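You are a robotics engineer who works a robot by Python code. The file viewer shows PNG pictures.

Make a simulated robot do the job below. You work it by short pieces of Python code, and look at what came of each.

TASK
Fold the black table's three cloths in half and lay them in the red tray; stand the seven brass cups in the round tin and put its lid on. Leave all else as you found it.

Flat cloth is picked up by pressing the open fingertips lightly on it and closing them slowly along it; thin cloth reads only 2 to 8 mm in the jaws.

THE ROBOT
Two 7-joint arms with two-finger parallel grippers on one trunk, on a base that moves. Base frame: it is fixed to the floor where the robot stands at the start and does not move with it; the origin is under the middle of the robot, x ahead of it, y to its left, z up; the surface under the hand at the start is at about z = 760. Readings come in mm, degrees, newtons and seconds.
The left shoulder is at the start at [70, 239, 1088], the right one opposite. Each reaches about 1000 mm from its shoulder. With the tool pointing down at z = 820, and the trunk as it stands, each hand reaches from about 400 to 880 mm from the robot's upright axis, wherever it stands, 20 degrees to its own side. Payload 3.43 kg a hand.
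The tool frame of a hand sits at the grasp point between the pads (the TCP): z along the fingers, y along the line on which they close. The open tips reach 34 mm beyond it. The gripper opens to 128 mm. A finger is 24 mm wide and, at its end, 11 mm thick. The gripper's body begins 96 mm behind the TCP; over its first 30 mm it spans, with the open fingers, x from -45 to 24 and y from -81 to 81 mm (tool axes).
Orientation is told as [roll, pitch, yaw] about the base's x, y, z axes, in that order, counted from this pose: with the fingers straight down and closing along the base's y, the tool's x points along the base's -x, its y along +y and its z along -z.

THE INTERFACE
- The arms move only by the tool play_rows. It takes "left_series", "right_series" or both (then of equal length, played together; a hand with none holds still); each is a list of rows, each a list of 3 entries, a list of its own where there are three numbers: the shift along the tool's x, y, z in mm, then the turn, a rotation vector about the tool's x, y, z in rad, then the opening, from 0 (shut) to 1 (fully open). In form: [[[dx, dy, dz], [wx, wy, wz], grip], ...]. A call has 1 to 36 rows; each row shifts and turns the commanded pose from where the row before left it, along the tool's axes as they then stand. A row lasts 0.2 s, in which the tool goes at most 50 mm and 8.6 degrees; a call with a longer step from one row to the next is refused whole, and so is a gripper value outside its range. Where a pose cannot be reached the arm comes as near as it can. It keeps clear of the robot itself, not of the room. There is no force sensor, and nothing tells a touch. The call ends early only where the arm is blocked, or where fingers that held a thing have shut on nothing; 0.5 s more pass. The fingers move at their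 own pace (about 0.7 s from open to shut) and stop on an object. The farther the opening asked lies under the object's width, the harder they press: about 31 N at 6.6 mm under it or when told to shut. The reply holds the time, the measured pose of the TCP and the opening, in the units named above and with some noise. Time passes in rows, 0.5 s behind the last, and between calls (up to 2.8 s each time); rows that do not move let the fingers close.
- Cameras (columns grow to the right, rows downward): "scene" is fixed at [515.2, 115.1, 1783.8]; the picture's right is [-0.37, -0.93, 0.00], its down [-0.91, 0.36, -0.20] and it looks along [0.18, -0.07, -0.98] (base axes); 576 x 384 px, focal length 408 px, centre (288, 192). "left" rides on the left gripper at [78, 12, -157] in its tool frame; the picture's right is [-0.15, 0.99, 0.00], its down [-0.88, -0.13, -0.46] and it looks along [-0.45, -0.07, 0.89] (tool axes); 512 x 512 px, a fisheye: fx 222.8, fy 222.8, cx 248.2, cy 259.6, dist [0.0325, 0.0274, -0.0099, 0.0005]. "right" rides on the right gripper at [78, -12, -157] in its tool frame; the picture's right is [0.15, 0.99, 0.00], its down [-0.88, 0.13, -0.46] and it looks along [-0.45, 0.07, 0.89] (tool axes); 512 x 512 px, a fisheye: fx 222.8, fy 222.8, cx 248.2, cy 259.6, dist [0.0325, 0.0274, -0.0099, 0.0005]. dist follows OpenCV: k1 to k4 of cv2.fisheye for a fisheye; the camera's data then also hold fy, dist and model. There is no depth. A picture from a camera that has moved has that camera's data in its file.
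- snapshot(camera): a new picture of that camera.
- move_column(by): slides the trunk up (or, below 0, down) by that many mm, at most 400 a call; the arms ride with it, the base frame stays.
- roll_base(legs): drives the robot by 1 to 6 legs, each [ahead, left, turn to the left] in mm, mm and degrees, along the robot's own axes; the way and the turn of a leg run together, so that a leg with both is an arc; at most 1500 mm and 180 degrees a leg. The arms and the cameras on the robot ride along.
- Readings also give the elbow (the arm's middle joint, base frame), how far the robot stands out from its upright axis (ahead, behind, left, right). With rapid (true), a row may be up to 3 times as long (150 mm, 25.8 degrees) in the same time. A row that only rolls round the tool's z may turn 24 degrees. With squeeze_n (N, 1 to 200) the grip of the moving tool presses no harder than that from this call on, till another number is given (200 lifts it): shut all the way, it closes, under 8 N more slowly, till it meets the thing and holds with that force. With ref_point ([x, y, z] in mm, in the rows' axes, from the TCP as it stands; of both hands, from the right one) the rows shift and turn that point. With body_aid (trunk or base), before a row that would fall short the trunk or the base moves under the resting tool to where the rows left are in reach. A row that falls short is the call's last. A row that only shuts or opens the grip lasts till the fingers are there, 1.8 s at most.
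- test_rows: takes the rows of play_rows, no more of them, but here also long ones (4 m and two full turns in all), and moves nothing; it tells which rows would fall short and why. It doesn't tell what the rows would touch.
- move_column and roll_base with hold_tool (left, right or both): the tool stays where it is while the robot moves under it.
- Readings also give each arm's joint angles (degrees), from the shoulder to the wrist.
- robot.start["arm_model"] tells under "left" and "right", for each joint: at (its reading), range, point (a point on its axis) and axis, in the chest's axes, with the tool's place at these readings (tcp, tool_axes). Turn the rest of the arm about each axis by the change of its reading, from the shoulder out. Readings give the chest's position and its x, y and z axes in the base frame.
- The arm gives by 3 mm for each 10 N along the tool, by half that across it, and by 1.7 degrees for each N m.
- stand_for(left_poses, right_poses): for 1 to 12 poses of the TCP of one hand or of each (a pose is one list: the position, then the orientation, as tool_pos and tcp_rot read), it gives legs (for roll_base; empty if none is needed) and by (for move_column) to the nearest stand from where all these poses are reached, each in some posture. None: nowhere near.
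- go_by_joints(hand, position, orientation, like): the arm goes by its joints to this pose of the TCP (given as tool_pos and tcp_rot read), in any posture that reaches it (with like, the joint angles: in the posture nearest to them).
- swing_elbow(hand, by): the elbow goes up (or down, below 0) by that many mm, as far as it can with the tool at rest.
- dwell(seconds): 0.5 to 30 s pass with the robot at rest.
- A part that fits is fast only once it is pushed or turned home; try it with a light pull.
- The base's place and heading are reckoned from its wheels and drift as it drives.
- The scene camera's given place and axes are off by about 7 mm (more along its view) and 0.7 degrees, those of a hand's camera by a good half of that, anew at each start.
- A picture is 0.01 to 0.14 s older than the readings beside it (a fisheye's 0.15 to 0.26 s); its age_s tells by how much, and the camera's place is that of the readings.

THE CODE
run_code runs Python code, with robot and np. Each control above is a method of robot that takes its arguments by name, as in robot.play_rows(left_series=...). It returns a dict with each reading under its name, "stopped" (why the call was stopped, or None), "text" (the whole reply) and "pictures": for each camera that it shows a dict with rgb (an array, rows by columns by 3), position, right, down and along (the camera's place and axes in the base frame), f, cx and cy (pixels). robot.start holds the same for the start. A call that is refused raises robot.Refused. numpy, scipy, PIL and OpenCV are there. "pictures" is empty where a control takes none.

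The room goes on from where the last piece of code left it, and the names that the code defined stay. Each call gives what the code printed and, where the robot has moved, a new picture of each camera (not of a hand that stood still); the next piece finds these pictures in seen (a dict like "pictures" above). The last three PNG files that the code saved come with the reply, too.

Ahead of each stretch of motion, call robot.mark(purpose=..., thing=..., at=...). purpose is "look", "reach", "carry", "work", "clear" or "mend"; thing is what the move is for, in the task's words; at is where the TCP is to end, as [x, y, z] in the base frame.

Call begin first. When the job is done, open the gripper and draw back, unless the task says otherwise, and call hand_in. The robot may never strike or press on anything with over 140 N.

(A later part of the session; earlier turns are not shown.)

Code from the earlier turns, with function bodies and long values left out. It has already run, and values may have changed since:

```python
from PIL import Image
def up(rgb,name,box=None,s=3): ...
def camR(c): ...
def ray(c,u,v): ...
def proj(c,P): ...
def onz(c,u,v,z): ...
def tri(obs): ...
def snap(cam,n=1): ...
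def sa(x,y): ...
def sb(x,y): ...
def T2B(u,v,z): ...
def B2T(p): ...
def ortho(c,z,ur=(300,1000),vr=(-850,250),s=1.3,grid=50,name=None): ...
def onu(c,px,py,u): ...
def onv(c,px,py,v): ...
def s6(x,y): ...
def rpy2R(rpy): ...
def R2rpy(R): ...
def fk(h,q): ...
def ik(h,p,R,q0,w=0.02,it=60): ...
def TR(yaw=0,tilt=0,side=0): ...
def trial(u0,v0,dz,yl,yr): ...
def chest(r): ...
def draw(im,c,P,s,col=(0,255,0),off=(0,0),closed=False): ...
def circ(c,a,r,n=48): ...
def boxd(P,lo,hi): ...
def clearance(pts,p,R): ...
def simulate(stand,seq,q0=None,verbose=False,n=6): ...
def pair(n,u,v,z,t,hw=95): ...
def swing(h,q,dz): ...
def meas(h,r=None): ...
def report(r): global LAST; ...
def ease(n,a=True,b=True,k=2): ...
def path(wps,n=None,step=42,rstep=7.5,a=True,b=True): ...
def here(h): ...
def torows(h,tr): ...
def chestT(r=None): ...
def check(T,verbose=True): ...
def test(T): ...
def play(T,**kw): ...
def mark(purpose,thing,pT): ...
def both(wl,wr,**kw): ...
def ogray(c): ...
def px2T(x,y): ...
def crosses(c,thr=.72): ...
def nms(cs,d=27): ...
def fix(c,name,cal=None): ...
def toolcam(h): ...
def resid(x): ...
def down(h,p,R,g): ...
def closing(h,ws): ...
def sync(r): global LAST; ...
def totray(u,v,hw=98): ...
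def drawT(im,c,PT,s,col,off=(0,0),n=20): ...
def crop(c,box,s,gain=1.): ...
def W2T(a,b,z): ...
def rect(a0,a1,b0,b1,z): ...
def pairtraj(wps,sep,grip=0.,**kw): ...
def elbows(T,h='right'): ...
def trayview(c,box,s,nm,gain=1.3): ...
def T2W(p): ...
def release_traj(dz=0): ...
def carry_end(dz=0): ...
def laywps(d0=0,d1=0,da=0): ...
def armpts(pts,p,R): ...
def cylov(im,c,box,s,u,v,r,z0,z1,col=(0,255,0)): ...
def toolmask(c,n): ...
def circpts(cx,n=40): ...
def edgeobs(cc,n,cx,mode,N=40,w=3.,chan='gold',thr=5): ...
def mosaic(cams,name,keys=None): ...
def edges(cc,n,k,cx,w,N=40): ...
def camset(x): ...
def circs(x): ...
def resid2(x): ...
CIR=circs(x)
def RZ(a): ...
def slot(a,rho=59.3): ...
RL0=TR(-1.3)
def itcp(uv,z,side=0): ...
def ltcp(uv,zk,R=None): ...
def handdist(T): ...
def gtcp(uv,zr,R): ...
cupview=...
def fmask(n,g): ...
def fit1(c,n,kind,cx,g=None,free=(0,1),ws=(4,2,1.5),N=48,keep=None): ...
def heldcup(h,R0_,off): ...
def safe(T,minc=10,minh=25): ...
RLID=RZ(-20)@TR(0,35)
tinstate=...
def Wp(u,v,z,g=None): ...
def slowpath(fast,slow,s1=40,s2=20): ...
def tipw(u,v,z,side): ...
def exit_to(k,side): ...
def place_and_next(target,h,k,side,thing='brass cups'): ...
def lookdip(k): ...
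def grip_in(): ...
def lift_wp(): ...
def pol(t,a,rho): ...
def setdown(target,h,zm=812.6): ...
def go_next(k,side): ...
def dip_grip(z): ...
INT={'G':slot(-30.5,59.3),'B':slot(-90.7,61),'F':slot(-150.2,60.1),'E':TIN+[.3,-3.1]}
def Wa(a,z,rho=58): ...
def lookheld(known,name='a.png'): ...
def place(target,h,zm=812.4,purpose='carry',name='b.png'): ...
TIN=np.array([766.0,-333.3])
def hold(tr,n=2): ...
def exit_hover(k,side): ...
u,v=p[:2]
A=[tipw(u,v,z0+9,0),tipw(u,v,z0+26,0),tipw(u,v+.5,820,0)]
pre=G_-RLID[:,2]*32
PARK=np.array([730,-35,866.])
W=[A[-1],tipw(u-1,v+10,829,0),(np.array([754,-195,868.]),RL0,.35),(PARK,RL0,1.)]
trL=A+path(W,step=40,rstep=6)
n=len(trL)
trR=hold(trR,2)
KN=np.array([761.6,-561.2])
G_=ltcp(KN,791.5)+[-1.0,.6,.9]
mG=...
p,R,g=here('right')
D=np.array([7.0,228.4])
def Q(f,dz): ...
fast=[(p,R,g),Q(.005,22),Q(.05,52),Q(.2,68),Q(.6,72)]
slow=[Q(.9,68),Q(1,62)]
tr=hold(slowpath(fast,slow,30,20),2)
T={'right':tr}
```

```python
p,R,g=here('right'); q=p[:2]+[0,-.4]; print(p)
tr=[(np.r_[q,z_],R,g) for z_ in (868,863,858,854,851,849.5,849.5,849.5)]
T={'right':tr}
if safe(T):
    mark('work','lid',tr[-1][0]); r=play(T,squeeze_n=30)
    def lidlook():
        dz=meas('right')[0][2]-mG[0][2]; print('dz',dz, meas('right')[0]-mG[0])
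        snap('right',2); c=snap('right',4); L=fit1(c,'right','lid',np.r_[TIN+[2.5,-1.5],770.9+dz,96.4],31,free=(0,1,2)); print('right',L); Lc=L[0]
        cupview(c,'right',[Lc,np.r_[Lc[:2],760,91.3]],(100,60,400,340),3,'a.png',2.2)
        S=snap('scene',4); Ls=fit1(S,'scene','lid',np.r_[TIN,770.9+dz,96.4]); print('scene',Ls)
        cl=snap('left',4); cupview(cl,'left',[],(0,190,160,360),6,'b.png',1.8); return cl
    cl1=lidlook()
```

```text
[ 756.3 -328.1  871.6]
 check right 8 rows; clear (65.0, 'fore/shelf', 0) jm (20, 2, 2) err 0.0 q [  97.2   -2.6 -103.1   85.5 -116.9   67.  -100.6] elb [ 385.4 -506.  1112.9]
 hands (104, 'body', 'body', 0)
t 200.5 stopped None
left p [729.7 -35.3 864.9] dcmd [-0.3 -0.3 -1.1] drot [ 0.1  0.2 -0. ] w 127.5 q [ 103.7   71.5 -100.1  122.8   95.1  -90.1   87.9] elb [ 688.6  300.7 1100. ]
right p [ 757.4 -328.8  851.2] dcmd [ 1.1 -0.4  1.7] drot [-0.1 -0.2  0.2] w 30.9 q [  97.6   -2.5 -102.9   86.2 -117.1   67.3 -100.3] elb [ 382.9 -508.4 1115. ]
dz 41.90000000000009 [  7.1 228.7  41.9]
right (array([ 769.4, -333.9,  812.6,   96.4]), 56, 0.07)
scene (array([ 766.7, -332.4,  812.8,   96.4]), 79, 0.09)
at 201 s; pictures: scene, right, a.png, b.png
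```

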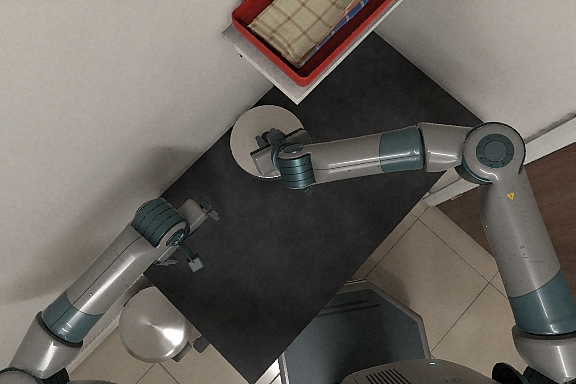

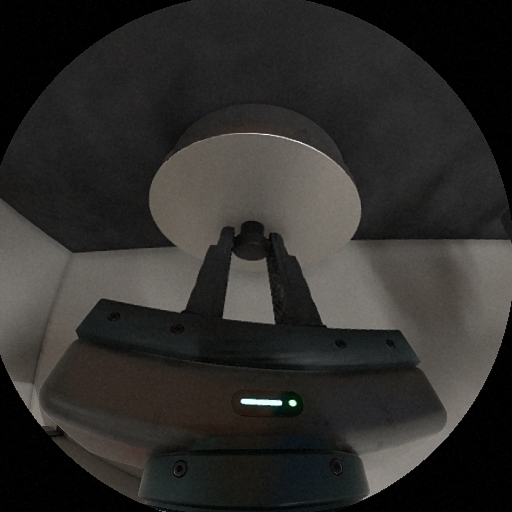

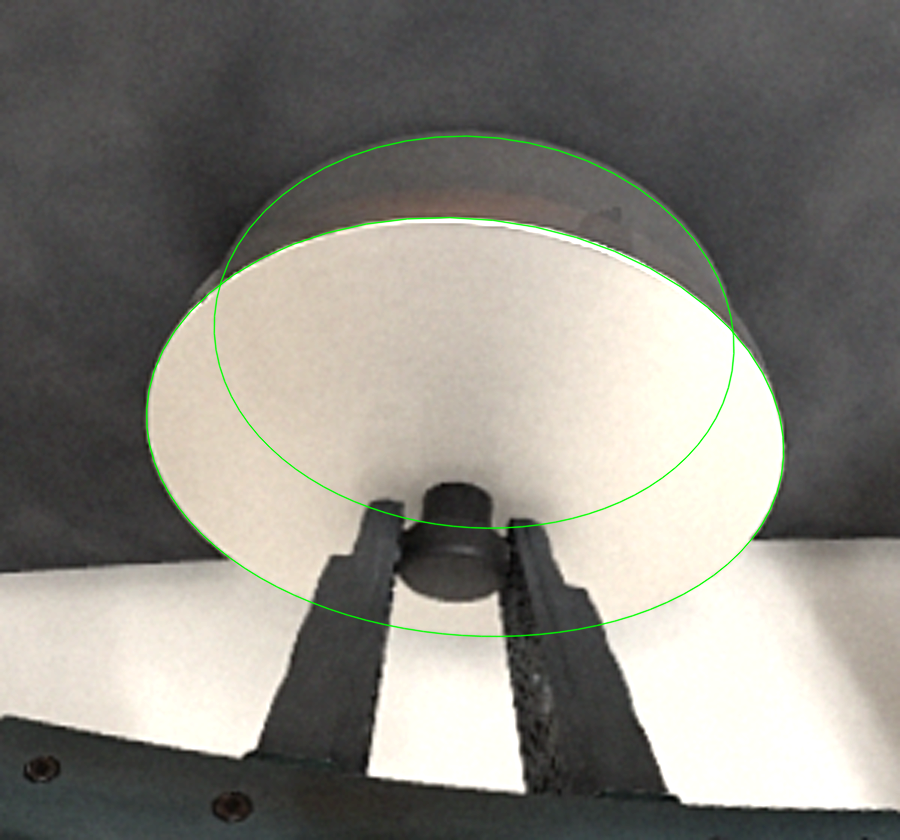

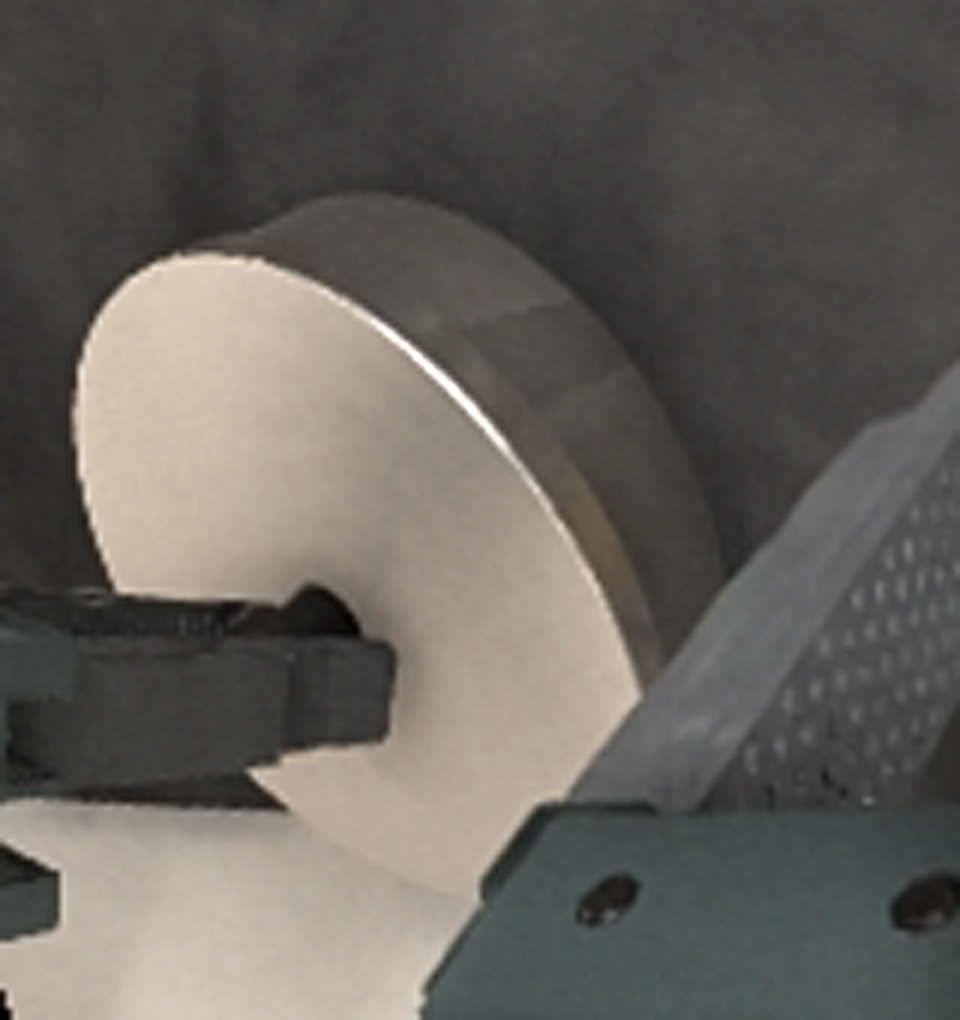

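```python
p,R,g=here('right'); p0=np.r_[p[:2],851.9]; hd=np.r_[R[:2,2]/np.linalg.norm(R[:2,2]),0]
def PF(F): return (p0+hd*.0707*F-np.array([0,0,.251*F]),R,g)
tr=[PF(24),PF(38),PF(47)]
T={'right':tr}
if safe(T):
    mark('work','lid',p0); r=play(T,squeeze_n=30); cl2=lidlook()
```

```text
check right 3 rows; clear (77.0, 'fore/shelf', 0) jm (20, 2, 0) err 0.0 q [  96.3   -2.9 -103.6   84.5 -117.5   66.4 -100.9] elb [ 386.4 -504.  1106.1]
 hands (104, 'fing', 'body', 2)
t 201.4 stopped None
left p [728.3 -35.1 865.8] dcmd [-1.7 -0.1 -0.2] drot [0.  0.1 0. ] w 127.5 q [ 103.5   71.4 -100.1  122.6   95.1  -90.    87.8] elb [ 689.5  300.3 1100. ]
right p [ 757.3 -328.7  851.1] dcmd [-2.1  0.9 11. ] drot [-0.2 -0.7  0.2] w 30.9 q [  97.3   -2.6 -103.1   85.9 -117.7   67.1 -100.2] elb [ 384.3 -507.9 1114. ]
dz 41.80000000000007 [  7.  228.8  41.8]
right (array([ 769.5, -333.9,  812.5,   96.4]), 57, 0.12)
scene (array([ 766.8, -332.4,  812.7,   96.4]), 78, 0.07)
at 201 s; pictures: scene, a.png, b.png
```

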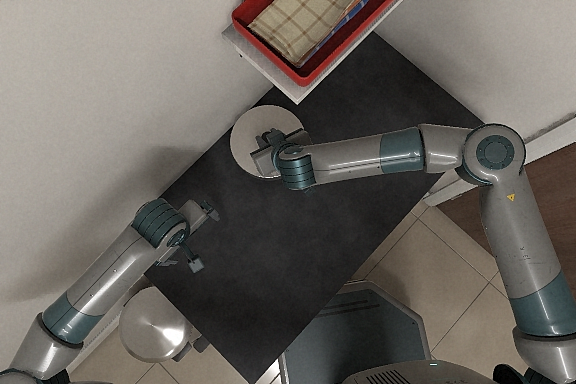

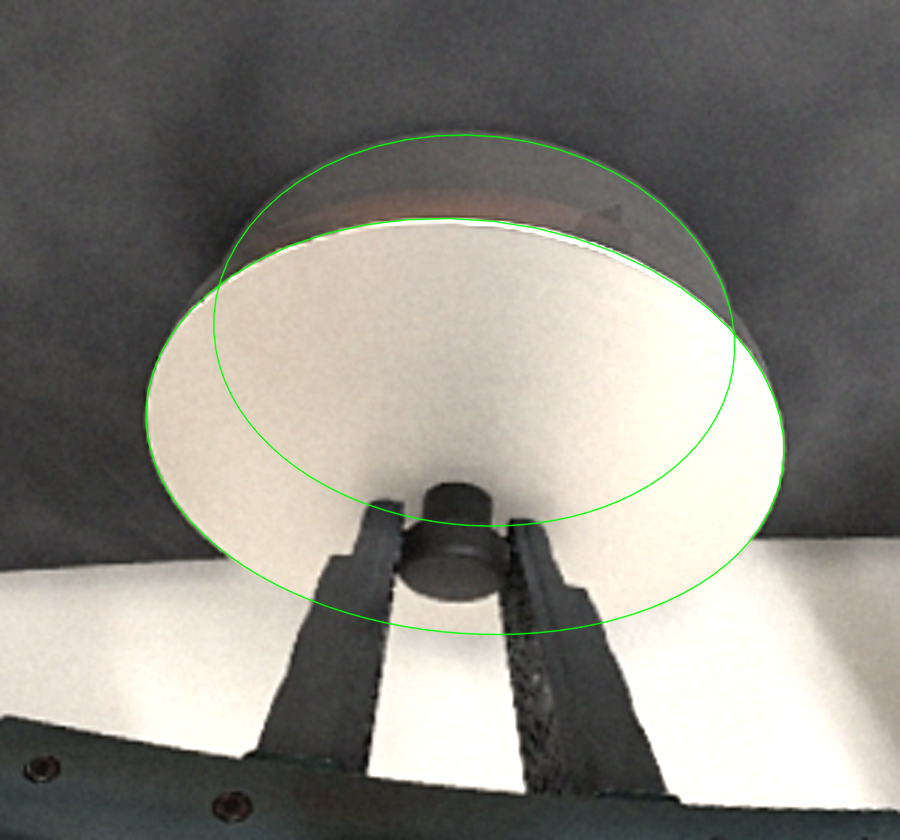

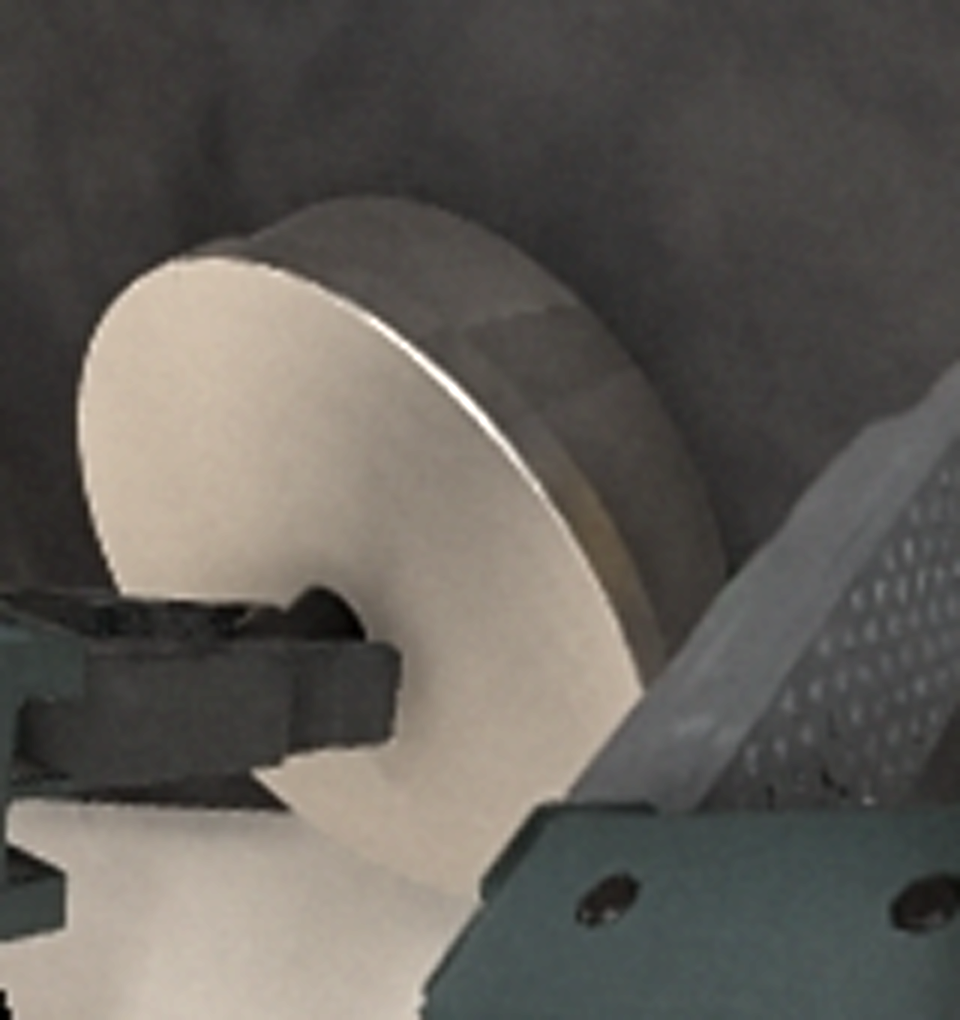

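```python
p1=p0+[0,0,-.3]
mark('clear','lid',p1); r=play({'right':[PF(24),(p1,R,g)]},squeeze_n=30)
pm=meas('right')[0]
if abs(pm[2]-851.2)<1.2:
    END=np.array([620,-420,915.])
    W=[(p1,R,56/128),(p1-R[:,2]*38+[0,0,6],R,.62),(np.array([680,-345,908.]),R,.9),(END,R,1.)]
    tr=[(p1,R,56/128)]+path(W,step=34)
    T={'right':tr}
    if safe(T):
        mark('clear','lid',END); r=play(T,squeeze_n=200)
        S=snap('scene',4); Ls=fit1(S,'scene','lid',np.r_[TIN,812.8,96.4]); print('scene',Ls)
        c=snap('right',4); print('right',fit1(c,'right','lid',np.r_[TIN+[2.5,-1.5],812.8,96.4],128,free=(0,1,2)))
        cupview(S,'scene',[Ls[0]],(200,0,420,200),5,'c.png',1.2)
        cupview(c,'right',[],(200,100,512,380),3,'a.png',1.8)
```

```text
t 202.1 stopped None
left p [730.4 -35.5 864.5] dcmd [ 0.4 -0.5 -1.5] drot [ 0.1  0.2 -0. ] w 127.5 q [ 103.7   71.5 -100.1  122.7   95.2  -90.2   87.8] elb [ 688.6  300.7 1100. ]
right p [ 757.5 -328.7  851.2] dcmd [ 1.3 -0.2 -0.4] drot [-0.1 -0.2  0.1] w 30.9 q [  97.6   -2.5 -102.9   86.2 -117.    67.4 -100.3] elb [ 384.3 -507.9 1115. ]
 check right 10 rows; clear (71.0, 'fore/shelf', 2) jm (20, 2, 0) err 0.0 q [ 104.8   19.2 -101.1  112.9 -114.7   71.3  -97.5] elb [ 268.2 -619.8 1166.7]
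 hands (101, 'body', 'body', 2)
t 204.9 stopped None
left p [730.  -35.3 864.9] dcmd [ 0.  -0.3 -1.1] drot [ 0.1  0.2 -0. ] w 127.5 q [ 103.7   71.6 -100.1  122.8   95.2  -90.1   87.8] elb [ 688.1  302.1 1100. ]
right p [ 620.5 -419.4  913.2] dcmd [ 0.5  0.6 -1.8] drot [-0.2 -0.2 -0.3] w 126.9 q [ 104.8   19.  -101.   113.8 -115.5   72.1  -96.3] elb [ 268.5 -621.2 1166. ]
scene (array([ 766.8, -332.1,  812.8,   96.4]), 96, 0.06)
right (array([ 768. , -335.4,  812.1,   96.4]), 56, 0.12)
at 205 s; pictures: scene, right, c.png, a.png
```

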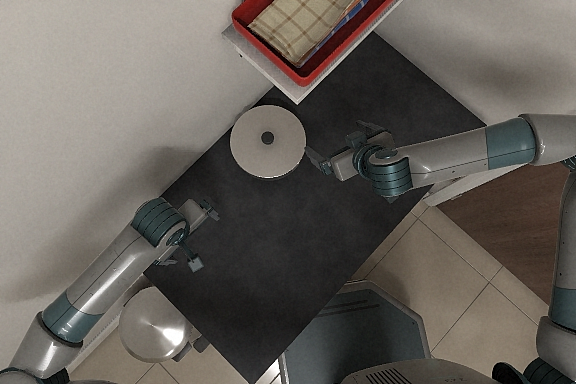

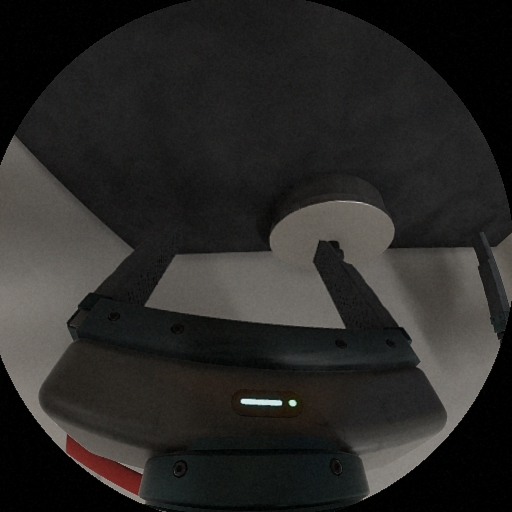

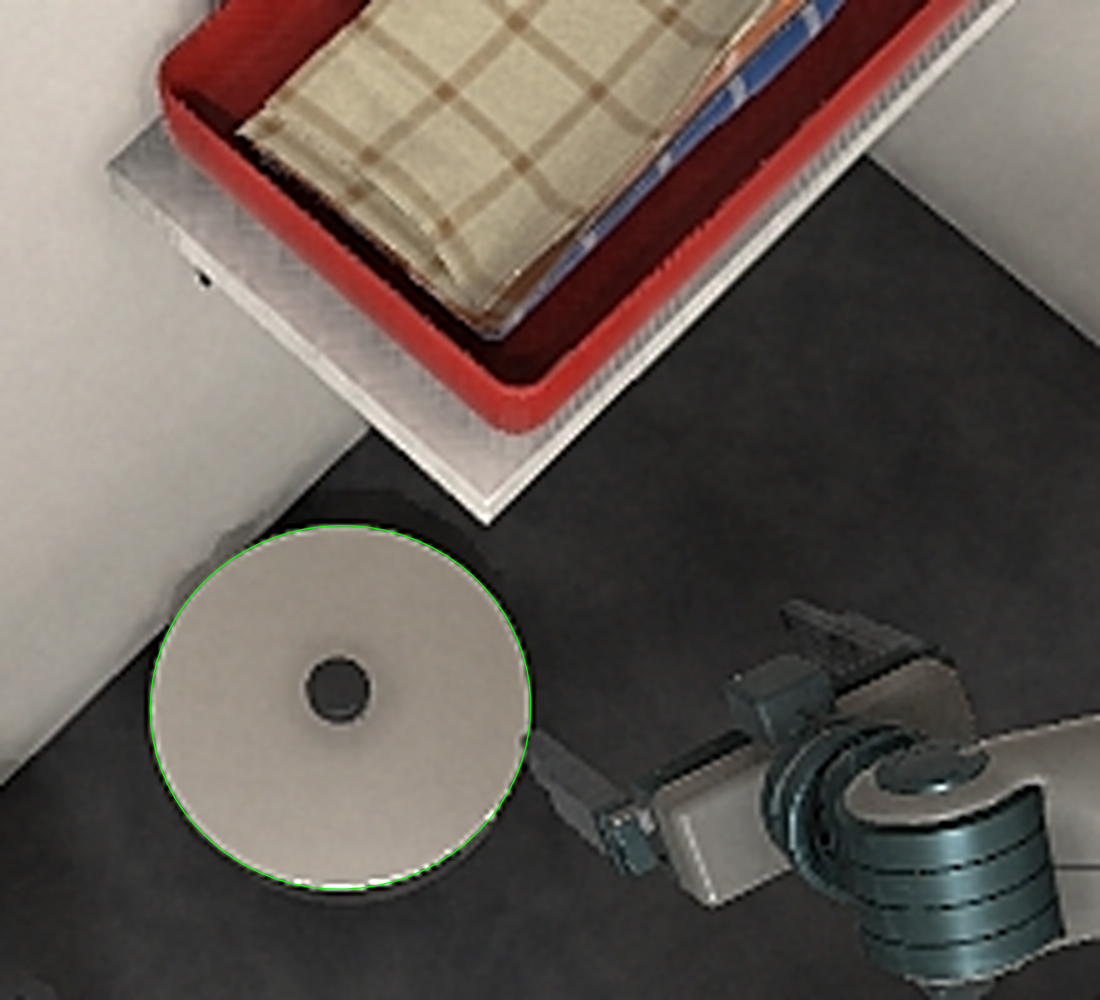

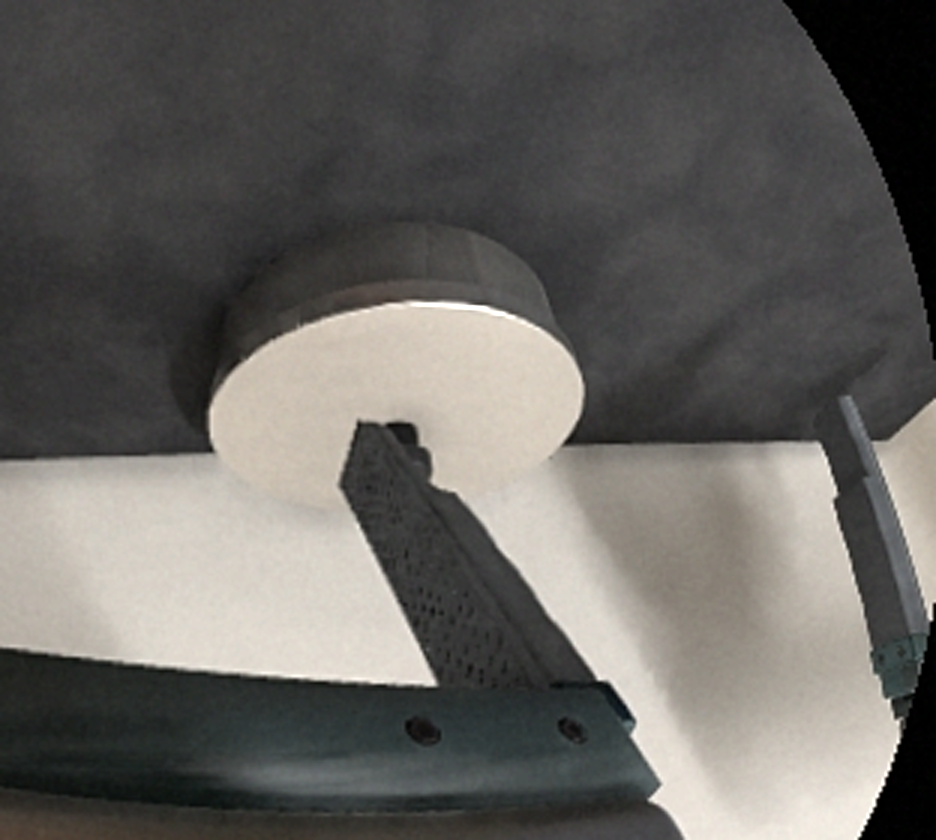

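```python
s0=robot.start['pictures']['scene']['rgb']; s1=snap('scene',4)['rgb']
im=np.vstack([np.asarray(s0,np.uint8),np.clip(np.asarray(s1),0,255).astype(np.uint8)])
Image.fromarray(im).resize((im.shape[1]*2,im.shape[0]*2),Image.LANCZOS).save('a.png')
```

```text
at 205 s; pictures: a.png
```

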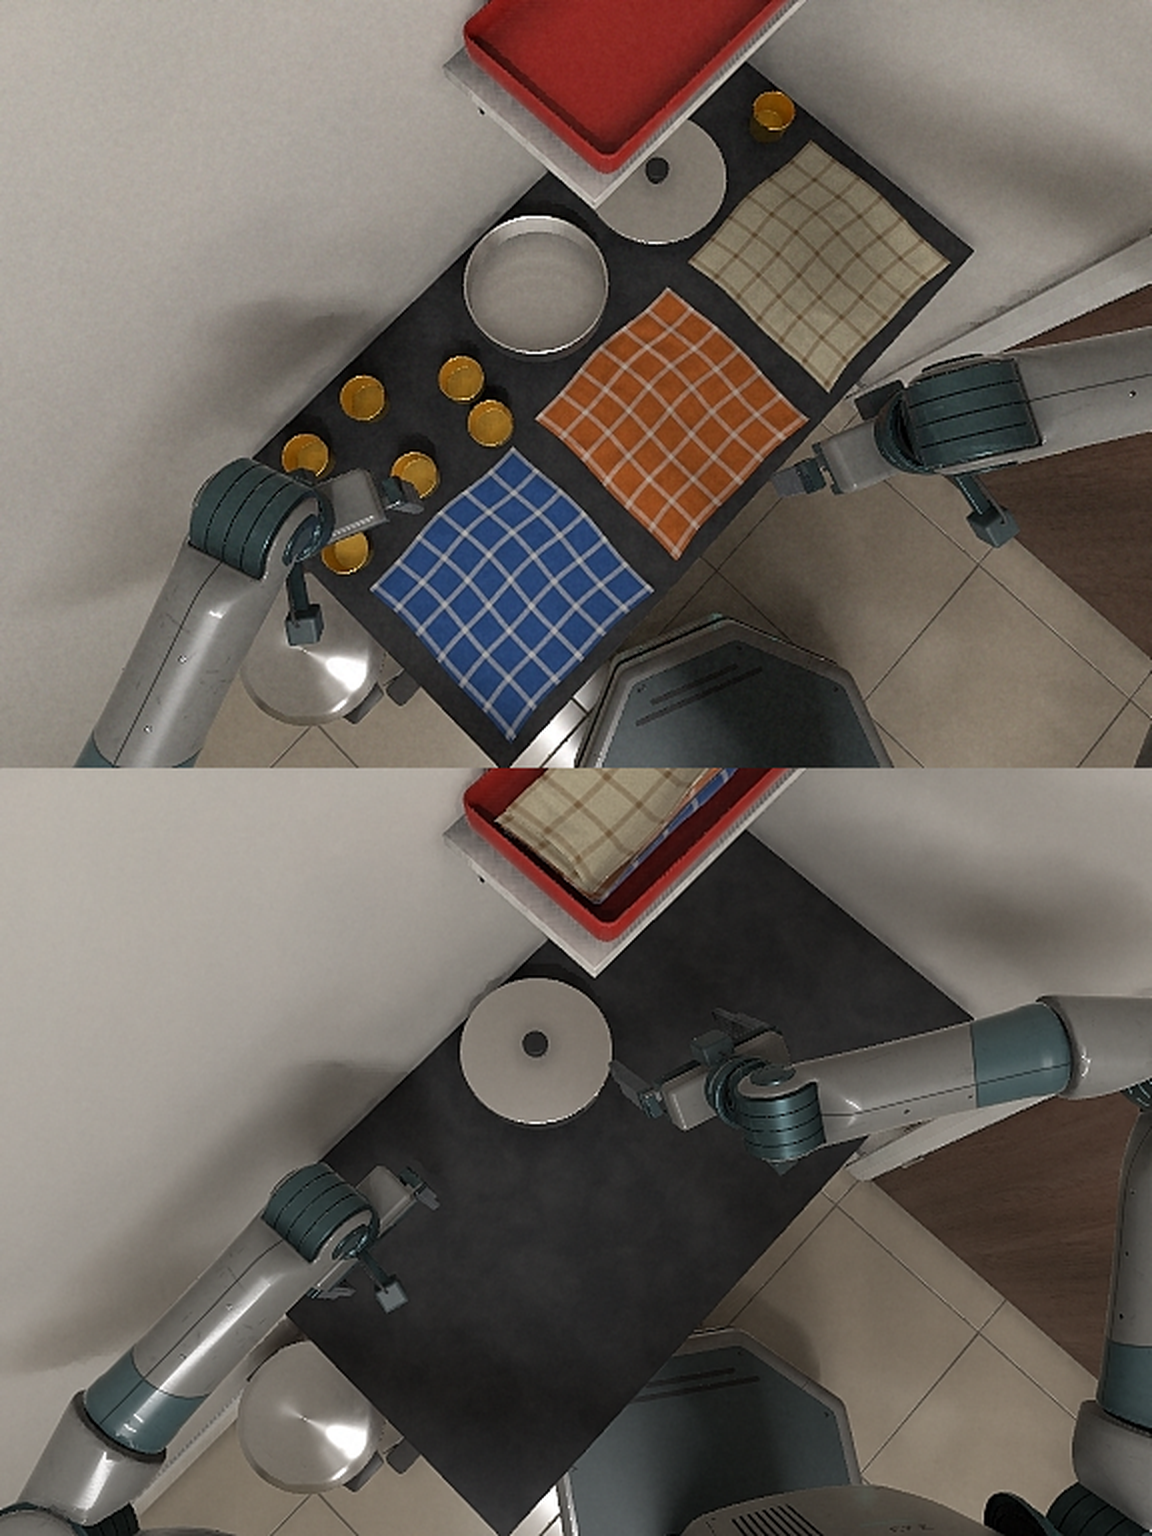

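Request:
hand_in()

```text
Handed in.
```

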